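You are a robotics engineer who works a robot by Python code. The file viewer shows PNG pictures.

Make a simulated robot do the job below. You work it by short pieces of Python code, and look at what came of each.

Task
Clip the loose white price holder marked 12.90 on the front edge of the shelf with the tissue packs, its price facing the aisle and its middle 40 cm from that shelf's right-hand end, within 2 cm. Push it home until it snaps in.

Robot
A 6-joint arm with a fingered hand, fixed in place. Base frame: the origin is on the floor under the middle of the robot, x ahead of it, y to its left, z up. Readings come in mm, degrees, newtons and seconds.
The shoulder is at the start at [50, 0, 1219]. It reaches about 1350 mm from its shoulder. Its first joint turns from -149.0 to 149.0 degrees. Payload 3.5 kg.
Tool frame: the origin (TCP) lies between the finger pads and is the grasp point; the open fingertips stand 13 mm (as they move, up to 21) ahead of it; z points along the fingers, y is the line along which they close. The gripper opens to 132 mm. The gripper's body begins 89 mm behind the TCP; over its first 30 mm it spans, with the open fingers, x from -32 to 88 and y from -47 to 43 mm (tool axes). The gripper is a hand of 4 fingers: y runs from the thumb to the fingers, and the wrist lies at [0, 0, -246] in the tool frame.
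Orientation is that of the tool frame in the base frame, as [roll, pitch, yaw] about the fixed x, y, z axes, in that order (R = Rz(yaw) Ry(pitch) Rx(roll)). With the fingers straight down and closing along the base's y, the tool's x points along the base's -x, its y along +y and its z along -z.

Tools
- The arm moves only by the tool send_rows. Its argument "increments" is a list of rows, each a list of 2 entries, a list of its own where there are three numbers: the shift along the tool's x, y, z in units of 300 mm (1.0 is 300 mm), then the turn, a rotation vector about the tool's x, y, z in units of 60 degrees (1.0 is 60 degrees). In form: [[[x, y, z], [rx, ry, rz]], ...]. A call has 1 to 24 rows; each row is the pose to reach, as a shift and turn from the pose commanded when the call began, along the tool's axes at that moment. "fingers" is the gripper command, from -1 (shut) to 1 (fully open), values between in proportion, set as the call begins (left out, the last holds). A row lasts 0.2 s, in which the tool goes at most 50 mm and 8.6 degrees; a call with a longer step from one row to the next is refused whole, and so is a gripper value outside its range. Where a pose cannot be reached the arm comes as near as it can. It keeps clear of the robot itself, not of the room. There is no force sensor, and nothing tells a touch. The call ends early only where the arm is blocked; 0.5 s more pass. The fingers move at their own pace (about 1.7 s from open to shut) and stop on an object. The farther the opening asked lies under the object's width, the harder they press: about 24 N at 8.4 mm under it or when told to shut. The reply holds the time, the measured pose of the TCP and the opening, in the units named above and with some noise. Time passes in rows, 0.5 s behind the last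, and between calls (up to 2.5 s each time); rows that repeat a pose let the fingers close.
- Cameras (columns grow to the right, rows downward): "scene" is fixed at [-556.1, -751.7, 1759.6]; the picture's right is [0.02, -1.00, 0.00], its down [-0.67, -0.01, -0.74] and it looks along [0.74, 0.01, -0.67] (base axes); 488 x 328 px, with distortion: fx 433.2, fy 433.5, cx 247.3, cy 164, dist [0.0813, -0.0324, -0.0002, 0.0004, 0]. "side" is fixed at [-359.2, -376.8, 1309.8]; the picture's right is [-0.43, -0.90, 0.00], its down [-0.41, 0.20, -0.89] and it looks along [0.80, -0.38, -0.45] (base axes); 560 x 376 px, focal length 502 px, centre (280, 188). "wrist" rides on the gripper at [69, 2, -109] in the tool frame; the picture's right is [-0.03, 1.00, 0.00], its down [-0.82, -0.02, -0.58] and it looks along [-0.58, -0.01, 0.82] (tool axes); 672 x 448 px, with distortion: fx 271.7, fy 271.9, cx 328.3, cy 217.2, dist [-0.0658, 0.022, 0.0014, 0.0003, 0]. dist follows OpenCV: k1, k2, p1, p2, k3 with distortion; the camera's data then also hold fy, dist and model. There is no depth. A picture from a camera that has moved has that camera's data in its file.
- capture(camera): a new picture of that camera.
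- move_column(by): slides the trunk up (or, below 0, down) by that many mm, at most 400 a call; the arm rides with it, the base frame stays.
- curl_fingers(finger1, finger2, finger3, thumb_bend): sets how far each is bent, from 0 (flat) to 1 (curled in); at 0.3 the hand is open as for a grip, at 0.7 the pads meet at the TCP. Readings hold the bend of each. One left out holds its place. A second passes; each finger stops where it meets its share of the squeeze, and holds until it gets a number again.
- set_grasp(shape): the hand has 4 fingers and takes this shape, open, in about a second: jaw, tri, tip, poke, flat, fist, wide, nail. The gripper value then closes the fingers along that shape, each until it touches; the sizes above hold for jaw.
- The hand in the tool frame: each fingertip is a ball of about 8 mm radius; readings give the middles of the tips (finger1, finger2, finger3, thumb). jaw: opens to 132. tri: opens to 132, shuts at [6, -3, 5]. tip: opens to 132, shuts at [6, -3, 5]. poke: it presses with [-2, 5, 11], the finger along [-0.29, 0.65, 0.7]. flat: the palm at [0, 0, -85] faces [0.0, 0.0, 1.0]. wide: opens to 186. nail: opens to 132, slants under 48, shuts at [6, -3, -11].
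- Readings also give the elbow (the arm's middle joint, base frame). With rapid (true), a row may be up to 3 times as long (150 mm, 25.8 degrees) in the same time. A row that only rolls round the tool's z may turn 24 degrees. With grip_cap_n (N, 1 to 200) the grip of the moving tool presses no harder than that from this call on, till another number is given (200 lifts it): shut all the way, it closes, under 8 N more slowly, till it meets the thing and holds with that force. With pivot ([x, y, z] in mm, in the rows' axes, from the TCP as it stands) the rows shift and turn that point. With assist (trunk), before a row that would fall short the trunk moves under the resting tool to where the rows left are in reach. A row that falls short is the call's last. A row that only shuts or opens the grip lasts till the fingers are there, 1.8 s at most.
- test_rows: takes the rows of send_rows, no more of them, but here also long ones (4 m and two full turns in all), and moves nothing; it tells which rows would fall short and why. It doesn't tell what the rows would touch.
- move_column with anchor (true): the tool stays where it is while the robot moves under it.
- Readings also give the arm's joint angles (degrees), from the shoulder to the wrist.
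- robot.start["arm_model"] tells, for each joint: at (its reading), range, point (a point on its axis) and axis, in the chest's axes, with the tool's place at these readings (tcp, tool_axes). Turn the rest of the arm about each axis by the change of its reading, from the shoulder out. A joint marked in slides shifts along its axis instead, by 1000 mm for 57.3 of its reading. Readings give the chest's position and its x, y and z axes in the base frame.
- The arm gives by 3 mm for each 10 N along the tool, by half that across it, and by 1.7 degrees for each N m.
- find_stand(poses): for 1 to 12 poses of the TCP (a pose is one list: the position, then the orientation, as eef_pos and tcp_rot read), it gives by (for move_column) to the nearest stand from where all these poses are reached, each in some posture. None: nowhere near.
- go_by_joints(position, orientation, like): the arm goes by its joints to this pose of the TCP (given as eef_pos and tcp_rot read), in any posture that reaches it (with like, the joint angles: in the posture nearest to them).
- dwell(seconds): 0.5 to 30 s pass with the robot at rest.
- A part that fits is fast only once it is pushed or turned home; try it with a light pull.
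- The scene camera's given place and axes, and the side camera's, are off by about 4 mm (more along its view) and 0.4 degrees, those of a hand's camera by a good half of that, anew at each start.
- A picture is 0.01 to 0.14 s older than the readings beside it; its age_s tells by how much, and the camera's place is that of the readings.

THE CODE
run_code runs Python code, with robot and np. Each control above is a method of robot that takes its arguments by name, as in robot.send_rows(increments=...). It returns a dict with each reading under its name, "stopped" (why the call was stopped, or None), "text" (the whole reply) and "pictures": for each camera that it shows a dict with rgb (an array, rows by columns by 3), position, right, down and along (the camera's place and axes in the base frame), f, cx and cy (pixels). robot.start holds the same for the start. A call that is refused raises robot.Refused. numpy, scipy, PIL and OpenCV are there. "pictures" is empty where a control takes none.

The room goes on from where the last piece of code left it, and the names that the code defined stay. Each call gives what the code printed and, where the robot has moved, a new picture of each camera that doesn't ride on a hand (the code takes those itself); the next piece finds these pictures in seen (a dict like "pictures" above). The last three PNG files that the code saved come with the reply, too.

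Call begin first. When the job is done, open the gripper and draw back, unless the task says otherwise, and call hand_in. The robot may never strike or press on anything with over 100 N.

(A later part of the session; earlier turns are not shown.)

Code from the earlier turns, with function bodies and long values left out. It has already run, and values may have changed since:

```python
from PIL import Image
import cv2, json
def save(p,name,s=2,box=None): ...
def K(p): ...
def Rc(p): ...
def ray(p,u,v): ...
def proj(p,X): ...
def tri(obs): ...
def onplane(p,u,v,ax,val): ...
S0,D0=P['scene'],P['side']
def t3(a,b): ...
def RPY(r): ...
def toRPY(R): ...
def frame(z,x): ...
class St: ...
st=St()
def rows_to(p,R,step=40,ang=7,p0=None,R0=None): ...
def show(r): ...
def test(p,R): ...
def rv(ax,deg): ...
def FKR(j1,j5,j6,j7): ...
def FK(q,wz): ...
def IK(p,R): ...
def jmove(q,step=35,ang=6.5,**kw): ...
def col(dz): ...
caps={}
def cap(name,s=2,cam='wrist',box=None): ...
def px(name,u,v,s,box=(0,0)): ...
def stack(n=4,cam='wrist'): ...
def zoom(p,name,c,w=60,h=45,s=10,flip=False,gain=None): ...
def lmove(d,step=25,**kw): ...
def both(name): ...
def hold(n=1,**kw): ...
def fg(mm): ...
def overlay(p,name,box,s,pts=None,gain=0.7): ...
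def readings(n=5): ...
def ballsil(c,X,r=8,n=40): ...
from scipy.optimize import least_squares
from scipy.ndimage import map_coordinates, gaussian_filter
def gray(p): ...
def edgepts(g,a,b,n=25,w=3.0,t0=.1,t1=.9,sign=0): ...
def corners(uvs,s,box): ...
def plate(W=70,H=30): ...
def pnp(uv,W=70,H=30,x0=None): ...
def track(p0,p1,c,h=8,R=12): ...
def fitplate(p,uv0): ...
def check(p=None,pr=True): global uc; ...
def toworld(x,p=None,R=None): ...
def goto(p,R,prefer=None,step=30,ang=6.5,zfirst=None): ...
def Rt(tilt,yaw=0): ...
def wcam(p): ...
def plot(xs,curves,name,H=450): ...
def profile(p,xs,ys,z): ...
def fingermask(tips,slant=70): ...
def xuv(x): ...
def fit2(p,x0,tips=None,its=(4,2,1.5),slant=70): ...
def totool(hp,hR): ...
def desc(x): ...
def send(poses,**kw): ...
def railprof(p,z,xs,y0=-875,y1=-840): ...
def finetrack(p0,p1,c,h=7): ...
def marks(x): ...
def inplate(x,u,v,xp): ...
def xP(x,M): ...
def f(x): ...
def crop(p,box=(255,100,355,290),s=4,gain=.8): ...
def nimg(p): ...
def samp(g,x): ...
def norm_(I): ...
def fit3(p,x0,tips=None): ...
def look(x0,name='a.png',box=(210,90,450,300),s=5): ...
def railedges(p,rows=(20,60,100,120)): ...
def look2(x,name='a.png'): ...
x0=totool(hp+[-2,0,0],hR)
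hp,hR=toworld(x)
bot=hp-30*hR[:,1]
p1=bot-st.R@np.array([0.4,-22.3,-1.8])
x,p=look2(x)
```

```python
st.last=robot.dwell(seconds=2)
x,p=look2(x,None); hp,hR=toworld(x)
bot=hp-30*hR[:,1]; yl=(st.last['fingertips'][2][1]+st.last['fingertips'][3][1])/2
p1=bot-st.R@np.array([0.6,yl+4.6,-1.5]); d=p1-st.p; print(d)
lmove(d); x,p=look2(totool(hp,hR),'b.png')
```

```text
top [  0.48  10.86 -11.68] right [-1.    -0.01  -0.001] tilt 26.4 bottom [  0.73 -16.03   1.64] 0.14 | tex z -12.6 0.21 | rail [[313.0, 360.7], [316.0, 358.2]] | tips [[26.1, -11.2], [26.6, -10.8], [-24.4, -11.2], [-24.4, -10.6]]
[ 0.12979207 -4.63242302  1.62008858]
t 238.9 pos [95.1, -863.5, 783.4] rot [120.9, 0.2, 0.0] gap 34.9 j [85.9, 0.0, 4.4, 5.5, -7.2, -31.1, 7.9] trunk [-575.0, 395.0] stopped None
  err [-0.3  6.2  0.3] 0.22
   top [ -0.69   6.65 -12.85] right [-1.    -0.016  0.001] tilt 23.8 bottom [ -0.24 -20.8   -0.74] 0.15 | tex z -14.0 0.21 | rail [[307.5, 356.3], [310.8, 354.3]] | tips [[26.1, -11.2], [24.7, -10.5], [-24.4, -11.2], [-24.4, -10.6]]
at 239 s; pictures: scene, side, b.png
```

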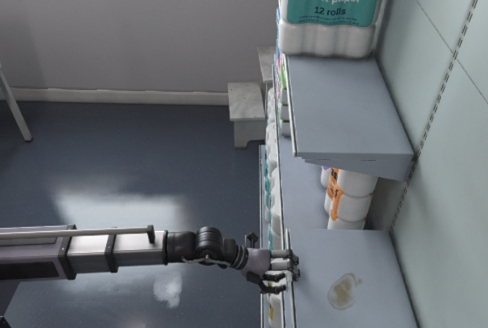

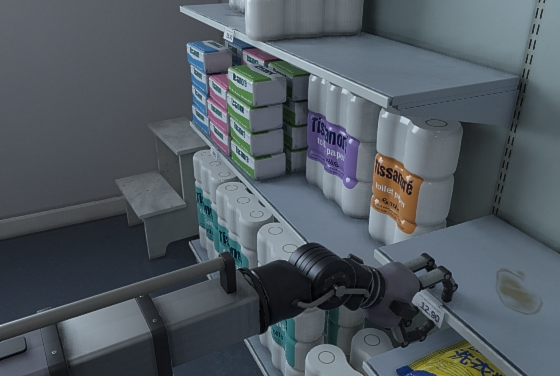

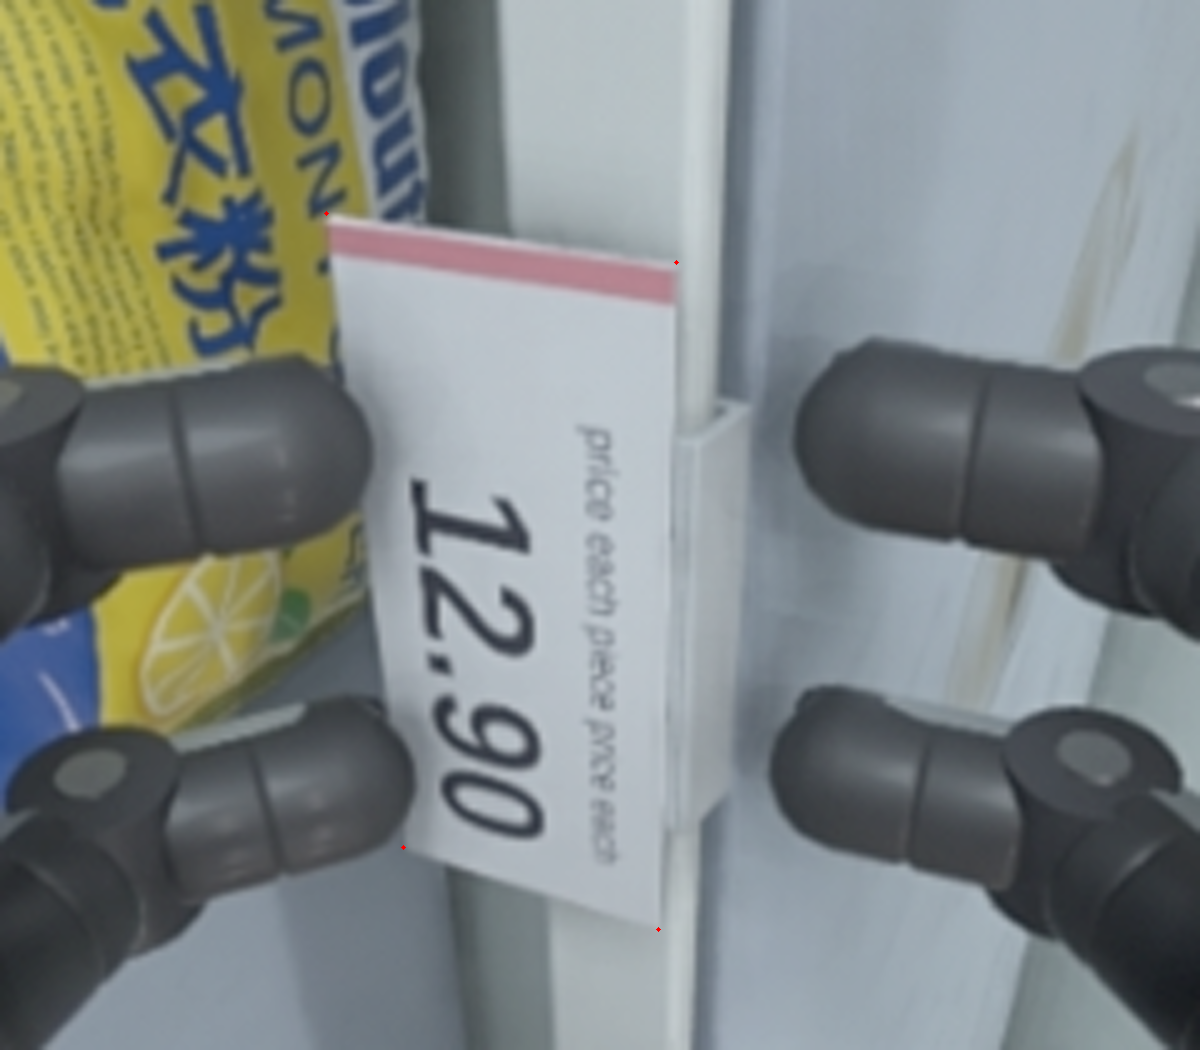

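```python
col(2); x,p=look2(x,'b.png')
lmove([0,2]); x,p=look2(x,None)
lmove([0,2]); x,p=look2(x)
```

```text
t 239.7 pos [95.4, -864.2, 785.7] rot [120.9, 0.2, 0.0] gap 35.7 j [85.9, 0.0, 4.4, 5.5, -7.2, -31.0, 8.0] trunk [-577.0, 393.0] stopped None
  err [-0.   5.5  0.6]
   top [ -0.79   5.02 -12.43] right [-1.    -0.018  0.002] tilt 24.3 bottom [ -0.28 -22.32  -0.1 ] 0.18 | tex z -13.5 0.22 | rail [[302.2, 350.6], [306.1, 349.2]] | tips [[26.1, -11.2], [24.7, -10.5], [-26.6, -10.1], [-26.7, -11.0]]
t 240.4 pos [95.5, -861.3, 787.0] rot [120.6, 0.4, 0.0] gap 35.0 j [86.0, 0.0, 4.4, 5.4, -7.1, -30.9, 7.9] trunk [-577.0, 393.0] stopped None
  err [0.1 6.4 1.9] 0.56
   top [ -0.14   7.59 -12.41] right [-1.   -0.01  0.  ] tilt 22.8 bottom [  0.14 -20.06  -0.78] 0.14 | tex z -12.9 0.22 | rail [[303.6, 351.0], [307.2, 349.8]] | tips [[26.1, -11.2], [24.7, -10.5], [-25.1, -10.5], [-25.8, -11.1]]
t 241.1 pos [95.4, -858.6, 785.4] rot [120.8, 0.3, 0.1] gap 35.0 j [86.0, 0.0, 4.3, 5.4, -7.1, -30.9, 7.9] trunk [-577.0, 393.0] stopped None
  err [-0.   7.1  0.3] 0.37
   top [-0.4   7.52 -8.52] right [-1.    -0.007 -0.009] tilt 16.7 bottom [ -0.28 -21.21   0.12] 0.15 | tex z -9.8 0.21 | rail [[307.8, 354.8], [311.1, 352.9]] | tips [[26.1, -11.2], [24.7, -10.5], [-25.1, -10.5], [-25.9, -11.2]]
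at 241 s; pictures: scene, side, b.png, a.png
```

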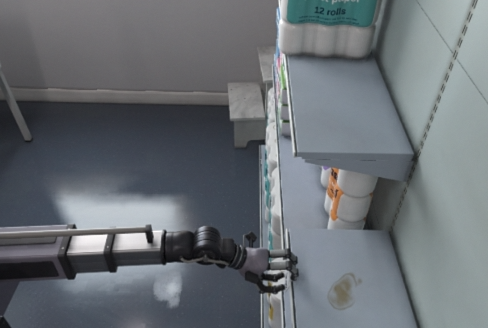

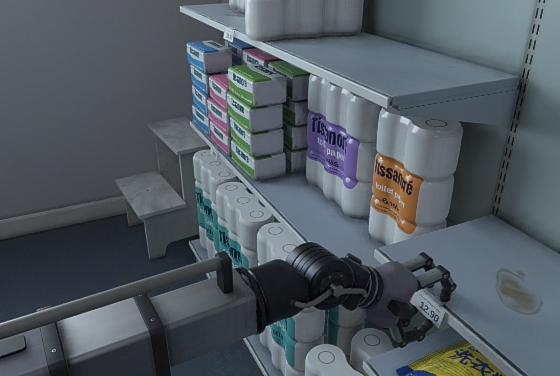

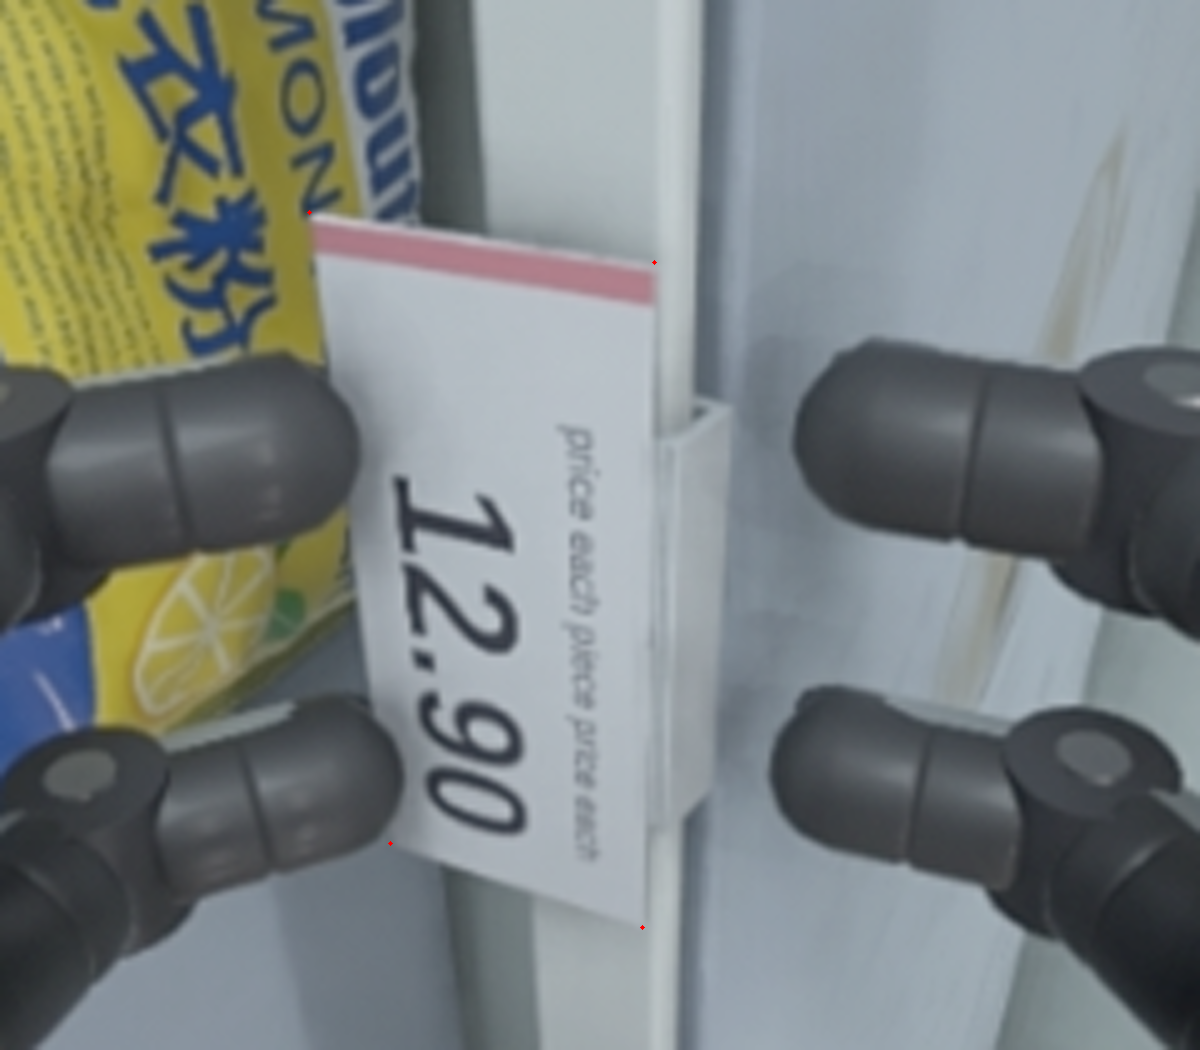

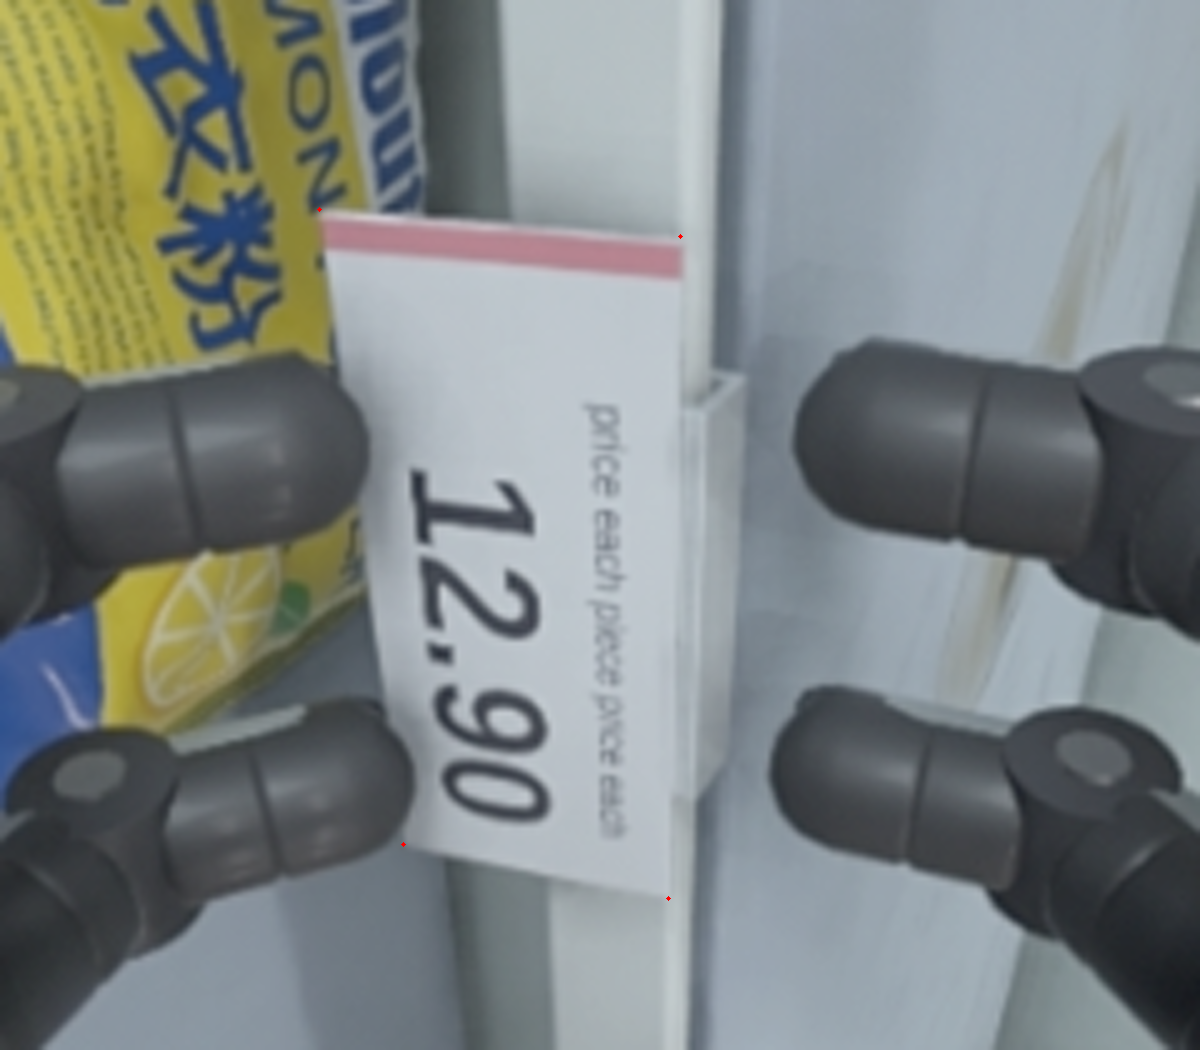

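```python
lmove([0,0.7]); x,p=look2(x,None)
hold(10,fingers=-1,grip_cap_n=5)
x0=x.copy(); x0[1]+=2.5
x,p=look2(x0,'b.png')
st.last=robot.dwell(seconds=4); x,p=look2(x)
```

```text
t 241.5 pos [95.5, -858.7, 785.4] rot [120.8, 0.3, 0.1] gap 35.0 j [86.0, 0.0, 4.3, 5.4, -7.1, -30.9, 7.9] trunk [-577.0, 393.0] stopped None
  err [0.1 6.3 0.3] 0.37
   top [-0.37  7.52 -8.67] right [-1.    -0.007 -0.008] tilt 16.9 bottom [ -0.24 -21.19   0.04] 0.15 | tex z -9.9 0.21 | rail [[307.7, 354.8], [311.0, 352.8]] | tips [[26.1, -11.2], [24.7, -10.5], [-25.1, -10.5], [-25.9, -11.2]]
gap 29.1 bend [0.67, 0.67, 0.66, 0.5] tips [[17.5, 22.2, -11.3], [-17.9, 22.2, -11.0], [-17.2, -23.2, -10.8], [17.7, -23.5, -10.8]] None
   top [ -0.13   9.87 -10.86] right [-1.    -0.006  0.008] tilt 19.2 bottom [  0.12 -18.45  -0.98] 0.13 | tex z -11.5 0.21 | rail [[308.3, 355.2], [311.6, 353.3]] | tips [[22.2, -11.3], [22.2, -11.0], [-23.2, -10.8], [-23.5, -10.8]]
   top [ -0.12   9.88 -10.87] right [-1.    -0.006  0.008] tilt 19.2 bottom [  0.13 -18.44  -0.98] 0.13 | tex z -11.5 0.21 | rail [[308.4, 355.2], [311.5, 353.3]] | tips [[22.2, -11.3], [22.2, -11.0], [-23.2, -10.8], [-23.5, -10.8]]
at 248 s; pictures: scene, side, b.png, a.png
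```

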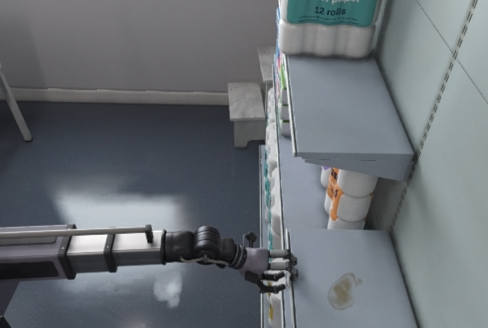

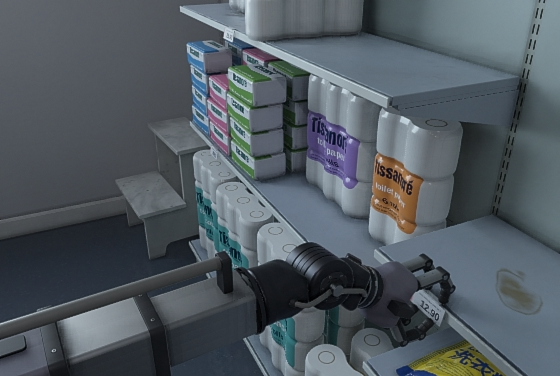

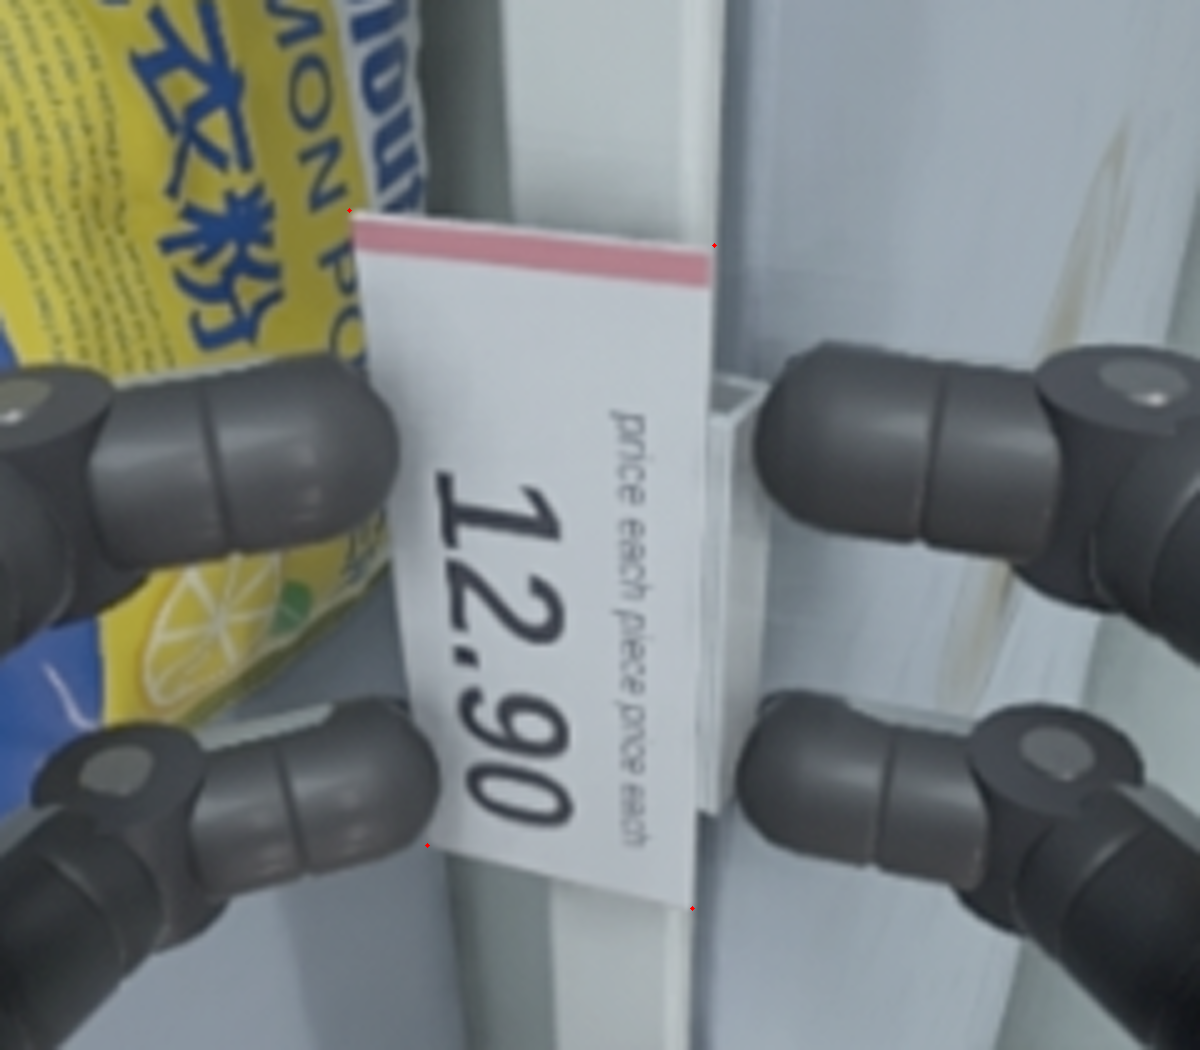

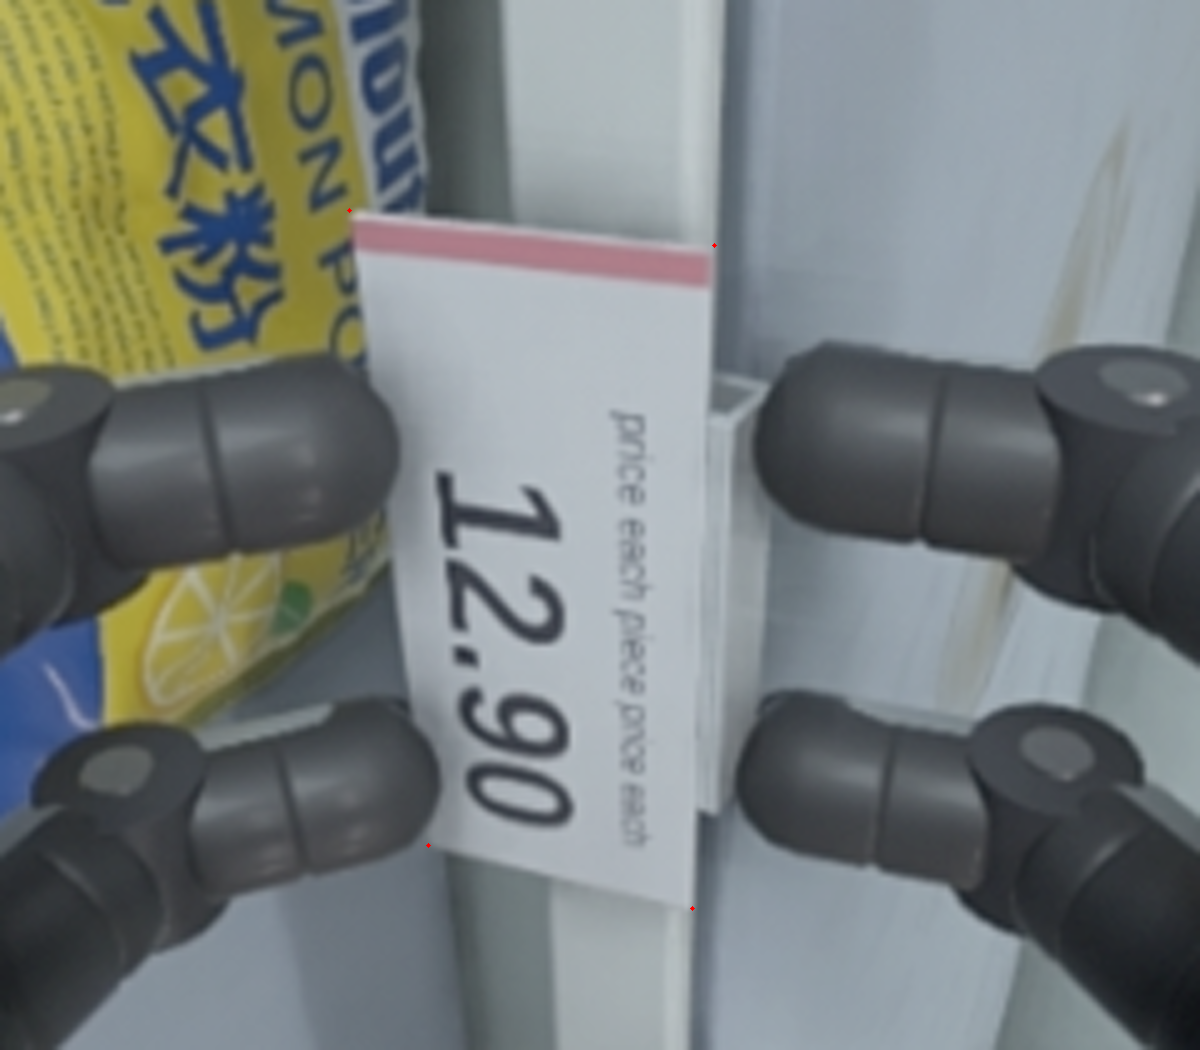

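```python
caps['ref0']=p; ref0=(x.copy(),st.p.copy(),st.R.copy())
col(1.5); x,p=look2(x,None)
for i in range(2):
    st.last=robot.dwell(seconds=15); x,p=look2(x)
caps['ref1']=p; ref1=(x.copy(),st.p.copy(),st.R.copy())
```

```text
t 248.5 pos [95.5, -859.6, 786.9] rot [120.8, 0.3, 0.1] gap 29.1 j [86.0, 0.0, 4.3, 5.4, -7.1, -31.0, 7.9] trunk [-578.0, 392.0] stopped None
  err [0.1 5.4 0.3]
   top [ -0.11   9.84 -10.88] right [-1.    -0.005  0.006] tilt 19.4 bottom [  0.1  -18.45  -0.93] 0.13 | tex z -11.4 0.21 | rail [[303.1, 349.2], [306.9, 348.0]] | tips [[22.2, -11.3], [22.2, -11.0], [-23.2, -10.8], [-23.5, -10.8]]
   top [  0.03   9.89 -10.73] right [-1.    -0.005 -0.009] tilt 19.0 bottom [  0.08 -18.48  -0.96] 0.12 | tex z -11.3 0.21 | rail [[303.0, 349.2], [306.9, 347.9]] | tips [[22.2, -11.3], [22.2, -11.0], [-23.2, -10.8], [-23.5, -10.8]]
   top [ -0.1   10.25 -10.48] right [-1.    -0.001  0.005] tilt 18.0 bottom [ -0.03 -18.28  -1.19] 0.12 | tex z -11.1 0.21 | rail [[303.1, 349.2], [306.9, 347.9]] | tips [[22.2, -11.3], [22.2, -11.0], [-23.2, -10.8], [-23.5, -10.8]]
at 279 s; pictures: scene, side, a.png
```

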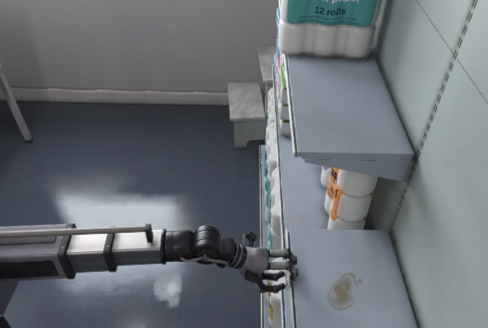

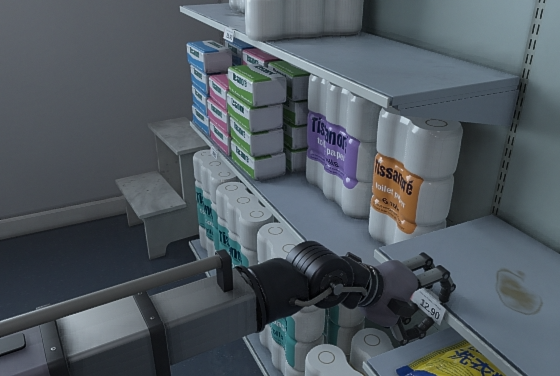

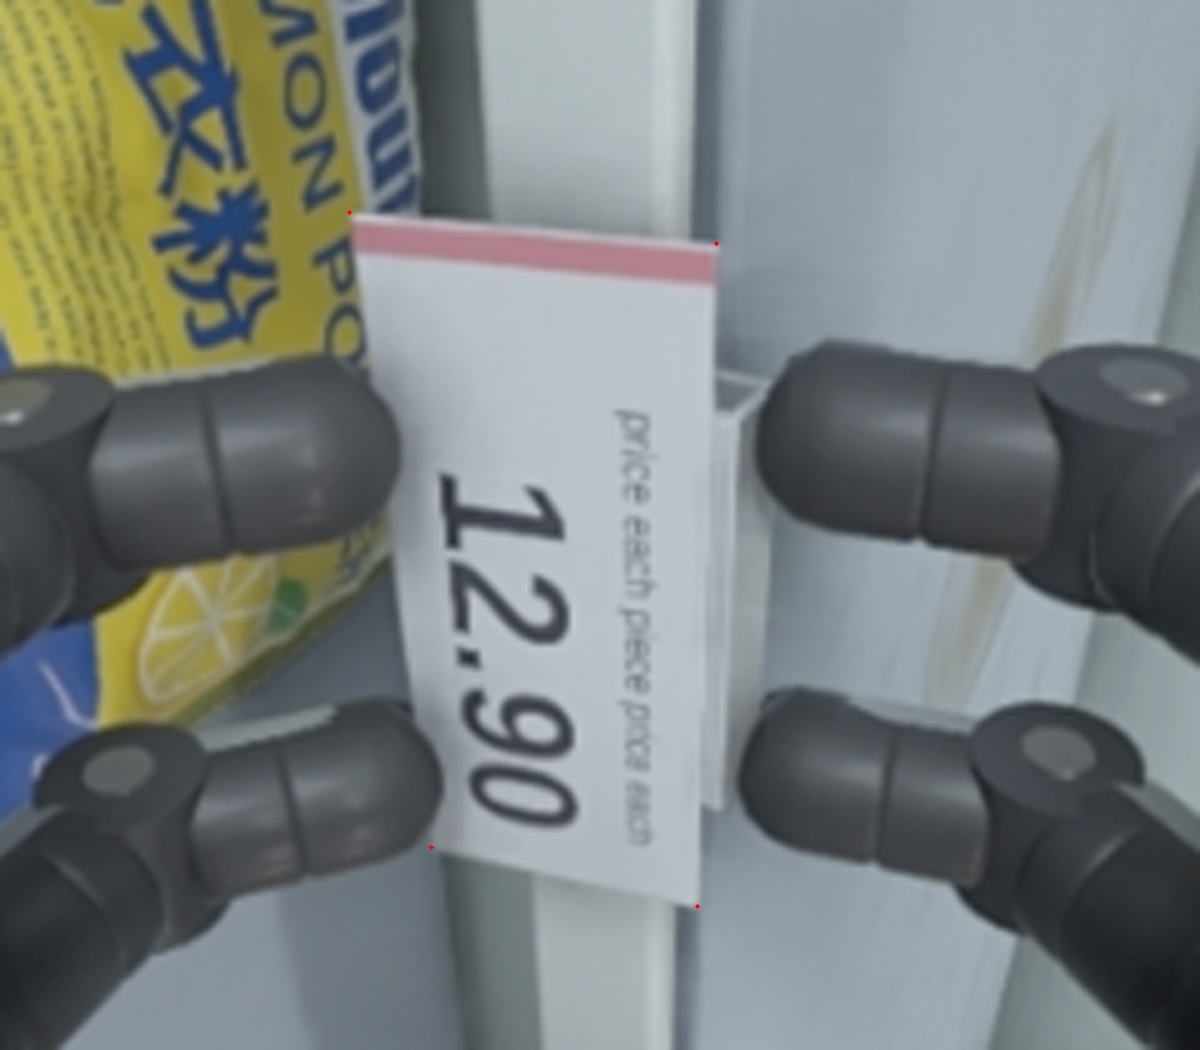

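```python
refs=[ref0+(caps['ref0'],),ref1+(caps['ref1'],)]
for i in range(3):
    col(3); x,p=look2(x,'a.png'); refs.append((x.copy(),st.p.copy(),st.R.copy(),p))
    assert abs(x[1]-10.2)<1.2
print('pack top',tri([(D0,918/3,806/3),px('v1',1122,362,2)]),tri([(D0,870/3,745/3),px('v1',1201,369,2)]),tri([(D0,918/3,806/3),px('v1',1050,357,2)]))
```

```text
t 279.1 pos [95.4, -859.0, 791.4] rot [120.6, 0.3, 0.1] gap 28.9 j [86.0, 0.0, 4.3, 5.4, -7.2, -30.9, 7.9] trunk [-581.0, 389.0] stopped None
  err [-0.   6.   1.8]
   top [ -0.06  10.3  -10.52] right [-1.    -0.001  0.008] tilt 18.0 bottom [  0.04 -18.24  -1.27] 0.16 | tex z -11.0 0.21 | rail [[297.6, 342.9], [301.9, 342.3]] | tips [[22.2, -11.3], [22.2, -11.0], [-23.2, -10.8], [-23.5, -10.8]]
t 279.7 pos [95.0, -859.4, 793.6] rot [120.6, 0.3, 0.1] gap 28.9 j [86.0, 0.0, 4.3, 5.4, -7.1, -30.8, 7.9] trunk [-584.0, 386.0] stopped None
  err [-0.4  5.6  1. ]
   top [ -0.07  10.3  -10.51] right [-1.    -0.001  0.007] tilt 18.0 bottom [  0.03 -18.24  -1.26] 0.13 | tex z -11.0 0.21 | rail [[291.2, 335.6], [296.1, 335.8]] | tips [[22.2, -11.3], [22.2, -11.0], [-23.2, -10.8], [-23.5, -10.8]]
t 280.2 pos [93.9, -859.9, 796.3] rot [120.6, 0.3, 0.1] gap 28.9 j [86.0, 0.0, 4.3, 5.4, -7.2, -30.8, 7.9] trunk [-587.0, 383.0] stopped None
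  err [-1.5  5.1  0.7]
   top [ -0.07  10.28 -10.52] right [-1.    -0.001  0.007] tilt 18.1 bottom [ 1.000e-02 -1.823e+01 -1.190e+00] 0.14 | tex z -11.0 0.21 | rail [[285.6, 329.1], [291.3, 330.0]] | tips [[22.2, -11.3], [22.2, -11.0], [-23.2, -10.8], [-23.5, -10.8]]
pack top (array([ 735.7, -956.1,  424.7]), [29.5, 29.5]) (array([ 725.7, -902.7,  526.9]), [29.6, 29.6]) (array([ 548.5, -881. ,  552.6]), [0.4, 0.4])
at 280 s; pictures: scene, side, a.png
```

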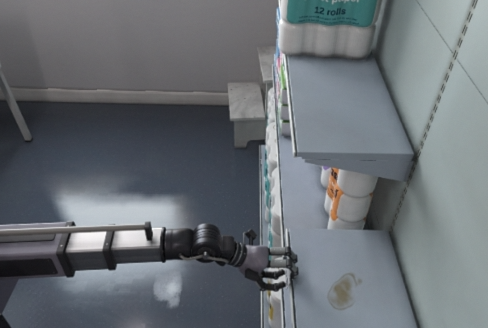

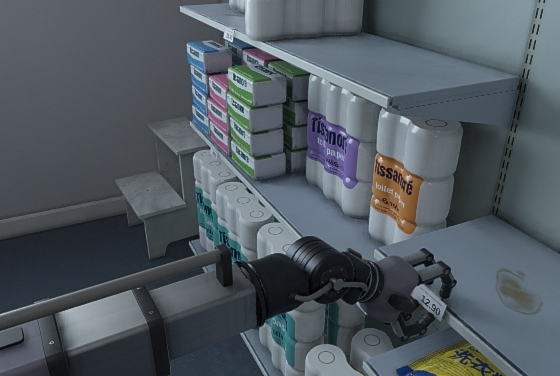

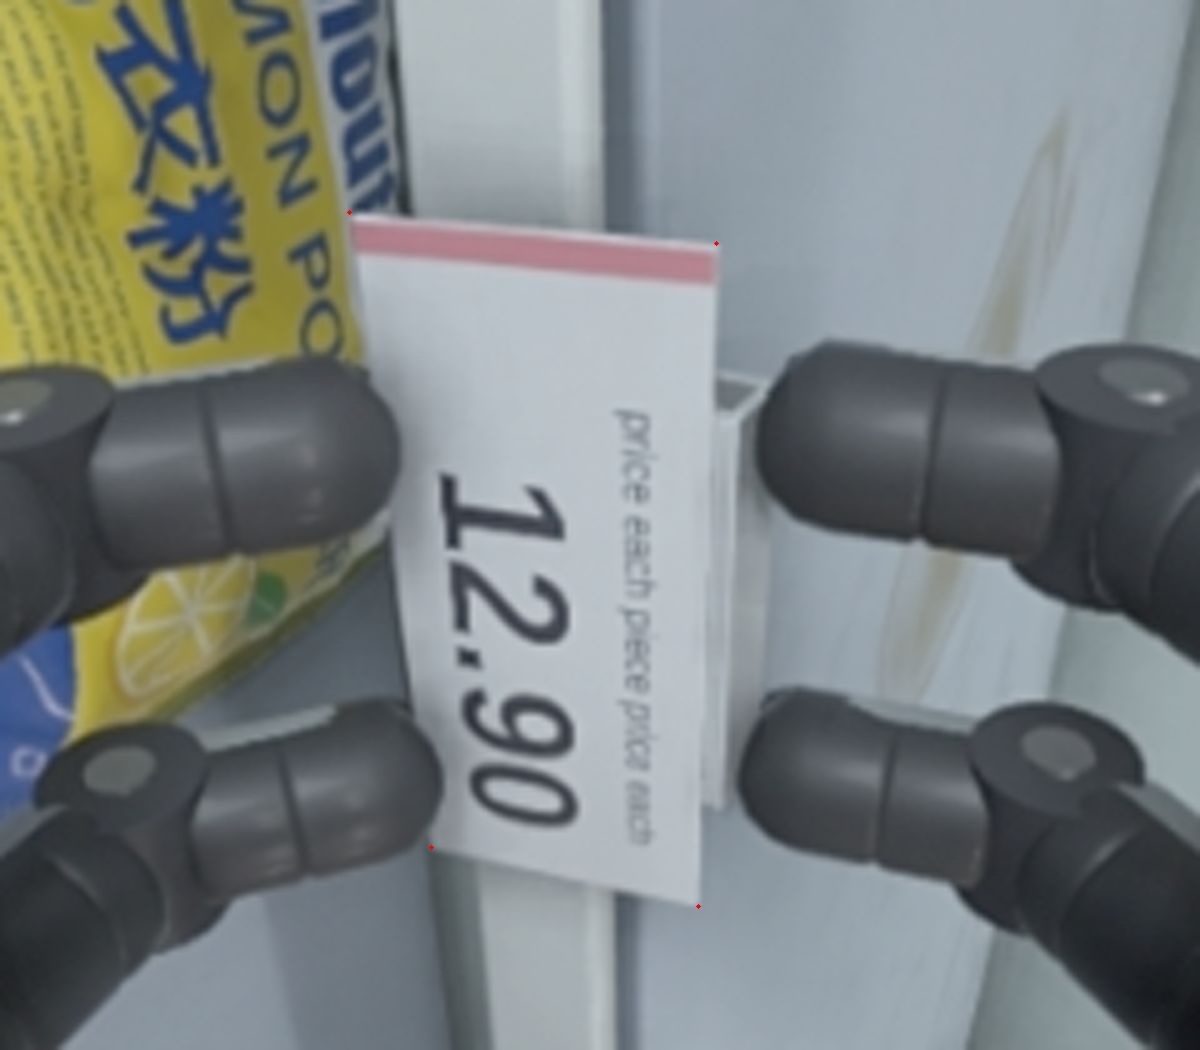

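```python
col(15); p=stack(3); refs.append((x.copy(),st.p.copy(),st.R.copy(),p)); print(st.p)
lmove([100,70],step=20)
col(690-st.p[2])
x,p=look2(x,None); caps['e1']=p; save(p,'b.png',2)
lmove([100,0],step=20)
x,p=look2(x,None); caps['e2']=p; save(p,'a.png',2)
```

```text
t 280.9 pos [94.4, -860.4, 812.1] rot [120.9, 0.3, 0.0] gap 28.9 j [86.0, 0.0, 4.3, 5.4, -7.1, -31.0, 7.9] trunk [-602.0, 368.0] stopped None
  err [-1.   4.6  1.5]
[  95.44957965 -864.97562416  810.59541514]
t 282.8 pos [194.9, -789.6, 810.9] rot [121.0, 0.3, -0.1] gap 28.9 j [75.8, 0.0, 2.8, 3.8, -22.7, -33.8, 26.3] trunk [-602.0, 368.0] stopped None
  err [-0.5  5.4  0.3] 0.32
t 284.5 pos [195.4, -789.3, 690.2] rot [120.7, 0.3, 0.0] gap 28.9 j [75.9, 0.0, 2.8, 3.8, -22.6, -33.5, 26.2] trunk [-482.0, 488.0] stopped None
  err [-0.   5.7  0.2]
   top [  0.15   9.64 -10.97] right [-1.     0.002  0.006] tilt 19.3 bottom [  0.15 -18.67  -1.03] 0.11 | tex z -11.2 0.21 | rail [[293.6, 349.6], [310.3, 360.7]] | tips [[20.2, -10.5], [22.2, -11.0], [-23.2, -10.8], [-23.5, -10.8]]
t 285.8 pos [294.8, -787.2, 691.6] rot [120.7, 0.4, -0.1] gap 28.9 j [66.8, 0.0, 3.7, 4.7, -34.0, -38.0, 40.1] trunk [-482.0, 488.0] stopped None
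  err [-0.6  7.8  1.6] 0.51
   top [ -0.11   9.63 -10.43] right [-1.     0.     0.001] tilt 19.2 bottom [ -0.11 -18.71  -0.58] 0.13 | tex z -11.2 0.21 | rail [[300.4, 339.3], [271.9, 339.0]] | tips [[20.2, -10.5], [22.2, -11.0], [-23.2, -10.8], [-23.5, -10.8]]
at 286 s; pictures: scene, side, b.png, a.png
```

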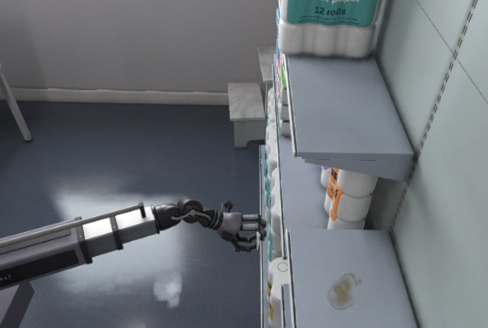

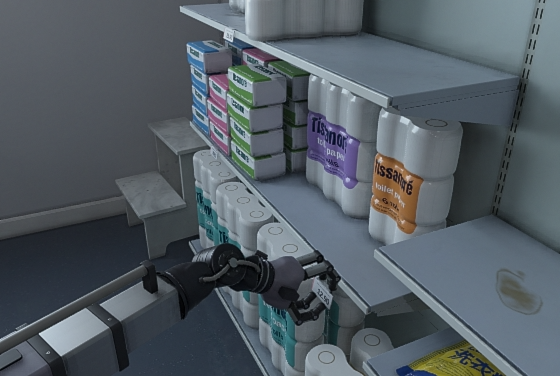

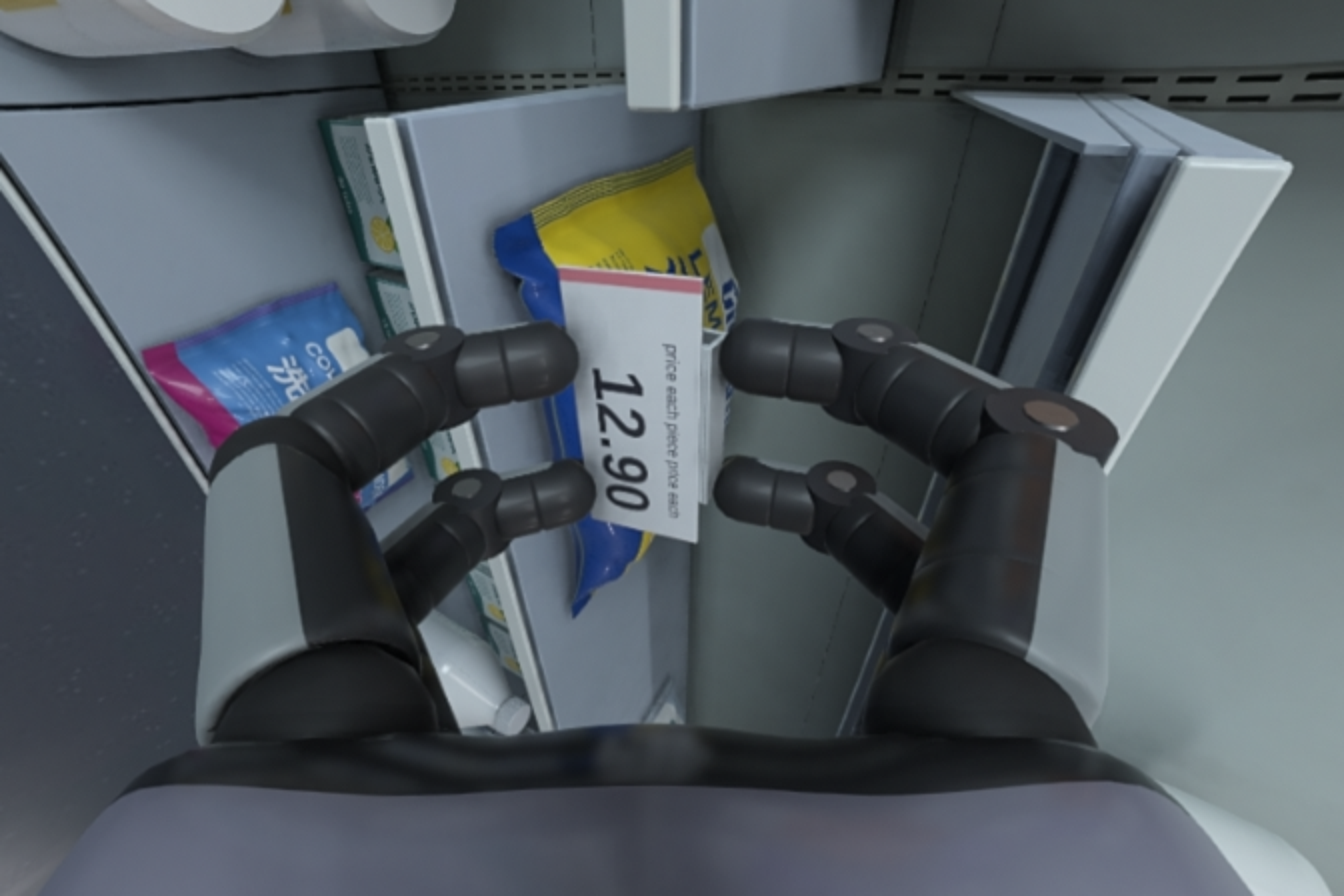

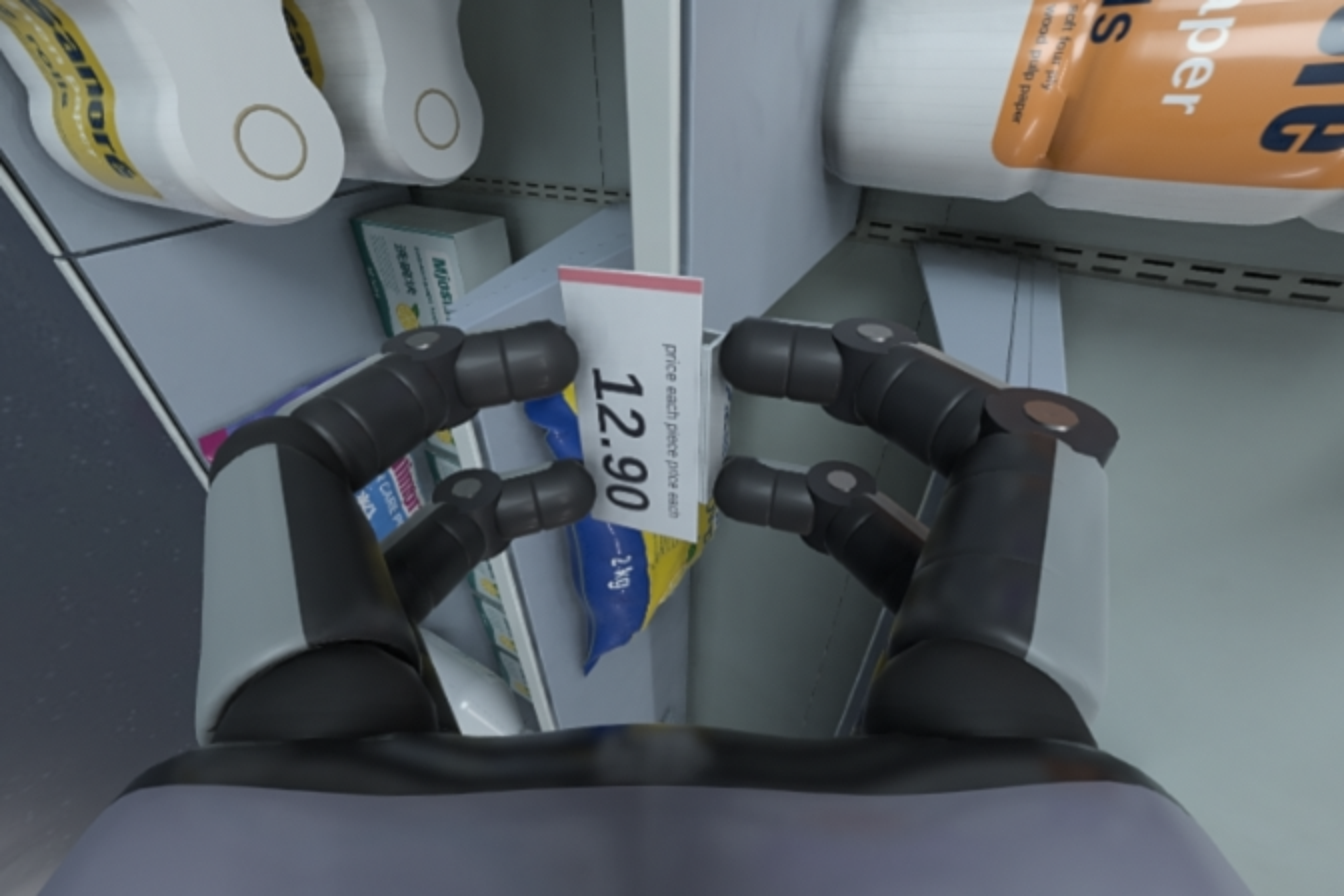

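```python
c=wcam(caps['e1'])
E1=onplane(c,678/2-.25,109/2-.25,1,-862); E2=onplane(c,883/2-.25,80/2-.25,1,-1148); print(E1,E2, onplane(caps['e1'],678/2-.25,109/2-.25,1,-857))
print('near shelf end',onplane(c,1290/2,164/2,1,-862))
xt=E1[0]+400
lmove([xt-st.p[0],0],step=25)
x,p=look2(x,None); caps['t1']=p; save(p,'a.png',2)
```

```text
[ 252.07161596 -862.          659.03001421] [  250.83188019 -1148.           658.27944655] [ 251.15754655 -857.          657.2338136 ]
near shelf end [ 246.14045225 -862.          794.76021437]
t 289.4 pos [650.2, -787.6, 691.0] rot [120.8, 0.3, -0.1] gap 28.9 j [43.8, 0.0, 9.7, 10.6, -50.6, -53.7, 63.7] trunk [-482.0, 488.0] stopped None
  err [-1.9  7.4  1. ] 0.37
   top [-0.3   9.94 -9.92] right [-1.    -0.004 -0.006] tilt 18.2 bottom [ -0.25 -18.56  -0.55] 0.15 | tex z -11.0 0.19 | rail [[294.5, 339.8], [299.2, 339.5]] | tips [[22.2, -10.9], [22.2, -11.0], [-23.2, -10.8], [-23.5, -10.8]]
at 289 s; pictures: scene, side, a.png
```

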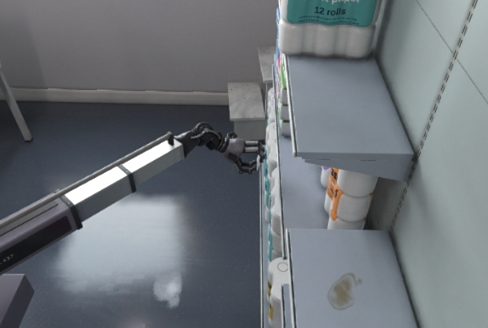

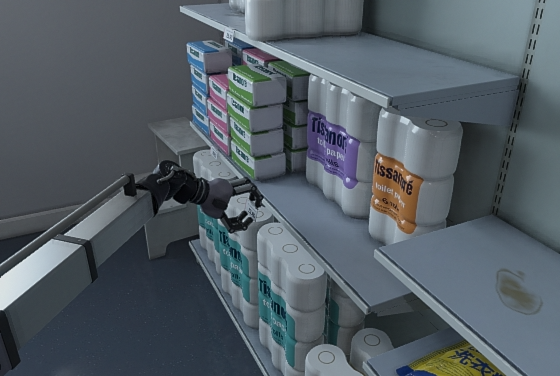

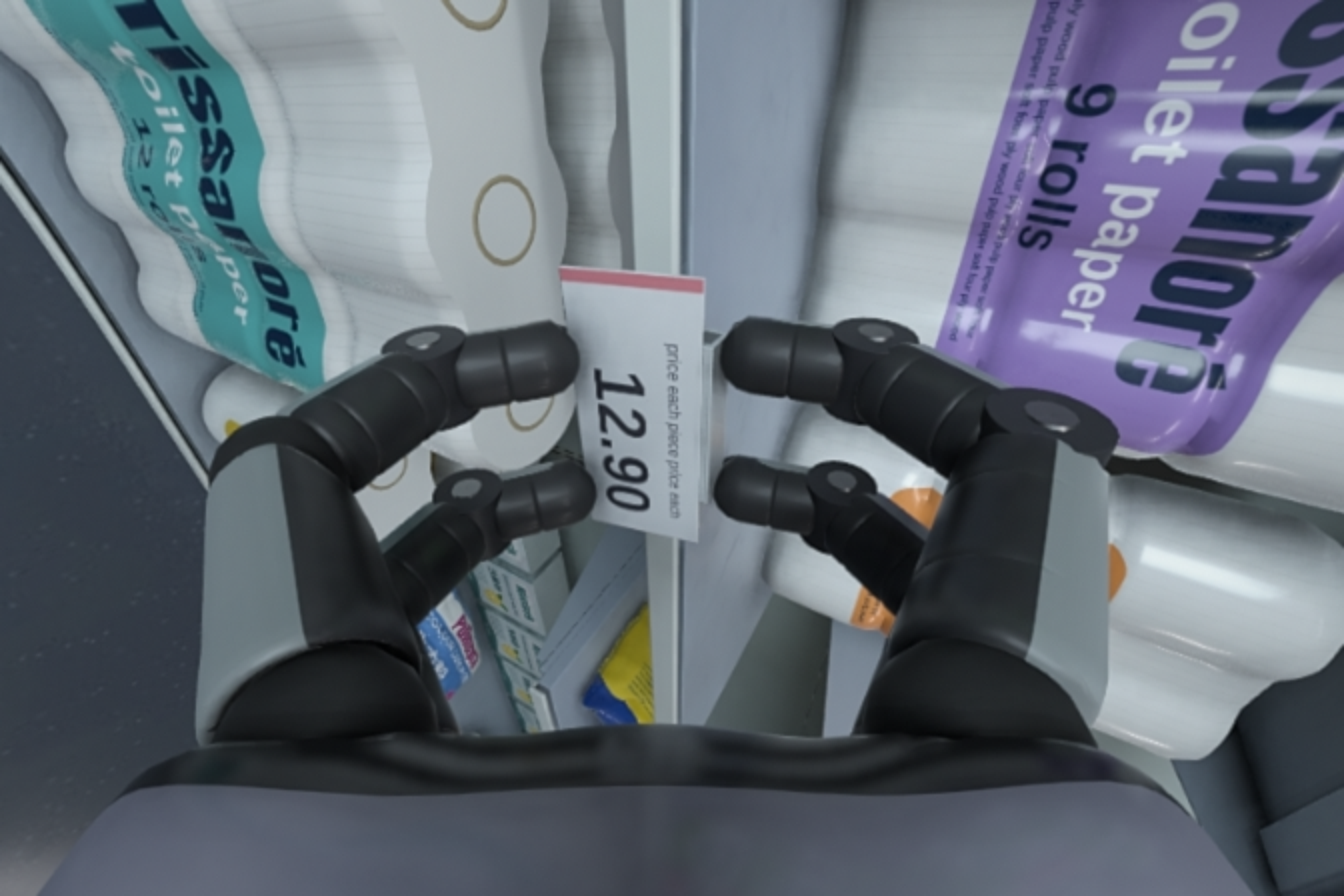

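```python
from scipy.ndimage import gaussian_filter1d
def railfit(p,y0,z0,R=None,w=5,show_=None):
    # world-aligned frame centred on the TCP; rail crown centre at (y0,z0), slope dy/dx, dz/dx
    R=p['tR'] if R is None else R
    c=wcam(dict(p,tp=np.zeros(3),tR=R)); o=c['position']; im=gaussian_filter(p['rgb'].astype(float),(2,.7,0)); dI=np.gradient(im,axis=1); mag=np.sqrt((dI**2).sum(2))
    def sil(q,top,xs):
        cy=q[0]+(-.6 if top else .6); cz=q[1]+(-1.5 if top else -14.5); r=1.5
        d=np.array([cy-o[1],cz-o[2]]); n=np.array([d[1],-d[0]])/np.linalg.norm(d); n=n*np.sign(n[1])*(1 if top else -1)
        return np.c_[xs,cy+r*n[0]+q[2]*xs,cz+r*n[1]+q[3]*xs]
    q=np.array([y0,z0,0,0.]); xs=np.linspace(-130,75,150); rows=np.r_[8:122:3,285:350:3]
    def pred(q,top): uv=proj(c,sil(q,top,xs))[::-1]; return np.interp(rows,uv[:,1],uv[:,0])
    for ww in (w,2.5,2):
        obs=[]
        for top in (1,0):
            u0=pred(q,top); us=[]
            for v,u in zip(rows,u0):
                a=int(round(u-ww));b=int(round(u+ww))+1; m=mag[v] if not top else -dI[v].mean(1); i=a+m[a:b].argmax(); y0_,y1,y2=m[i-1:i+2]
                us.append(i+np.clip(.5*(y0_-y2)/(y0_-2*y1+y2-1e-9),-.6,.6))
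            obs.append(np.array(us))
        s=least_squares(lambda q:np.r_[pred(q,1)-obs[0],pred(q,0)-obs[1]],q,loss='cauchy',f_scale=.25,x_scale=[1,1,.01,.01]); q=s.x
    if show_:
        a=cv2.resize(p['rgb'][0:365,240:420],None,fx=3,fy=3,interpolation=cv2.INTER_CUBIC)
        for ob in obs:
            for u,v in zip(ob,rows): cv2.circle(a,(int((u-240+.5)*3),int((v+.5)*3)),1,(255,0,0),-1)
        Image.fromarray(a).save(show_)
    return q,np.median(np.abs(s.fun))
for xr,pp,RR,p in refs:
    q,e=railfit(p,-863.5-pp[1],797-pp[2]); print(pp.round(1),q.round(3),'world',(q[:2]+pp[1:]).round(2),round(e,2))
col(675-st.p[2]); lmove([0,-850-st.p[1]],step=15)
x,p=look2(x,None); caps['t2']=p
q,e=railfit(p,-863.5-st.p[1],659.5-st.p[2],w=9,show_='a.png'); print(q.round(3),(q[:2]+st.p[1:]).round(2),e)
```

```text
[  95.4 -865.   785.1] [7.9010e+00 1.5449e+01 3.0000e-03 1.1000e-02] world [-857.07  800.54] 0.05
[  95.4 -865.   786.6] [8.0260e+00 1.3469e+01 1.0000e-03 9.0000e-03] world [-856.95  800.06] 0.04
[  95.4 -865.   789.6] [8.2910e+00 1.1368e+01 1.0000e-03 9.0000e-03] world [-856.68  800.96] 0.05
[  95.4 -865.   792.6] [ 8.386e+00  8.806e+00 -0.000e+00  8.000e-03] world [-856.59  801.4 ] 0.04
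[  95.4 -865.   795.6] [ 8.311e+00  6.341e+00 -3.000e-03  7.000e-03] world [-856.66  801.94] 0.04
[  95.4 -865.   810.6] [ 7.956e+00 -8.709e+00 -3.000e-03  7.000e-03] world [-857.02  801.89] 0.05
t 290.2 pos [650.1, -788.7, 675.8] rot [120.8, 0.3, -0.1] gap 28.9 j [43.8, 0.0, 9.7, 10.6, -50.6, -53.7, 63.7] trunk [-467.0, 503.0] stopped None
  err [-2.   6.3  0.8]
t 291.5 pos [651.2, -842.7, 674.5] rot [120.8, 0.3, -0.1] gap 28.9 j [46.4, 0.0, 10.8, 11.7, -49.2, -51.7, 61.5] trunk [-467.0, 503.0] stopped None
  err [-0.9  7.3 -0.5] 0.37
   top [ -0.18   9.92 -10.19] right [-1.    -0.003 -0.001] tilt 18.5 bottom [ -0.11 -18.53  -0.69] 0.19 | tex z -11.0 0.19 | rail [[276.6, 322.2], [277.1, 316.6]] | tips [[22.2, -10.9], [22.2, -11.0], [-23.2, -10.8], [-23.5, -10.8]]
[-9.2640e+00 -1.2933e+01 -1.6000e-02 -2.0000e-03] [-859.26  662.07] 0.10490155528106015
at 291 s; pictures: scene, side, a.png
```

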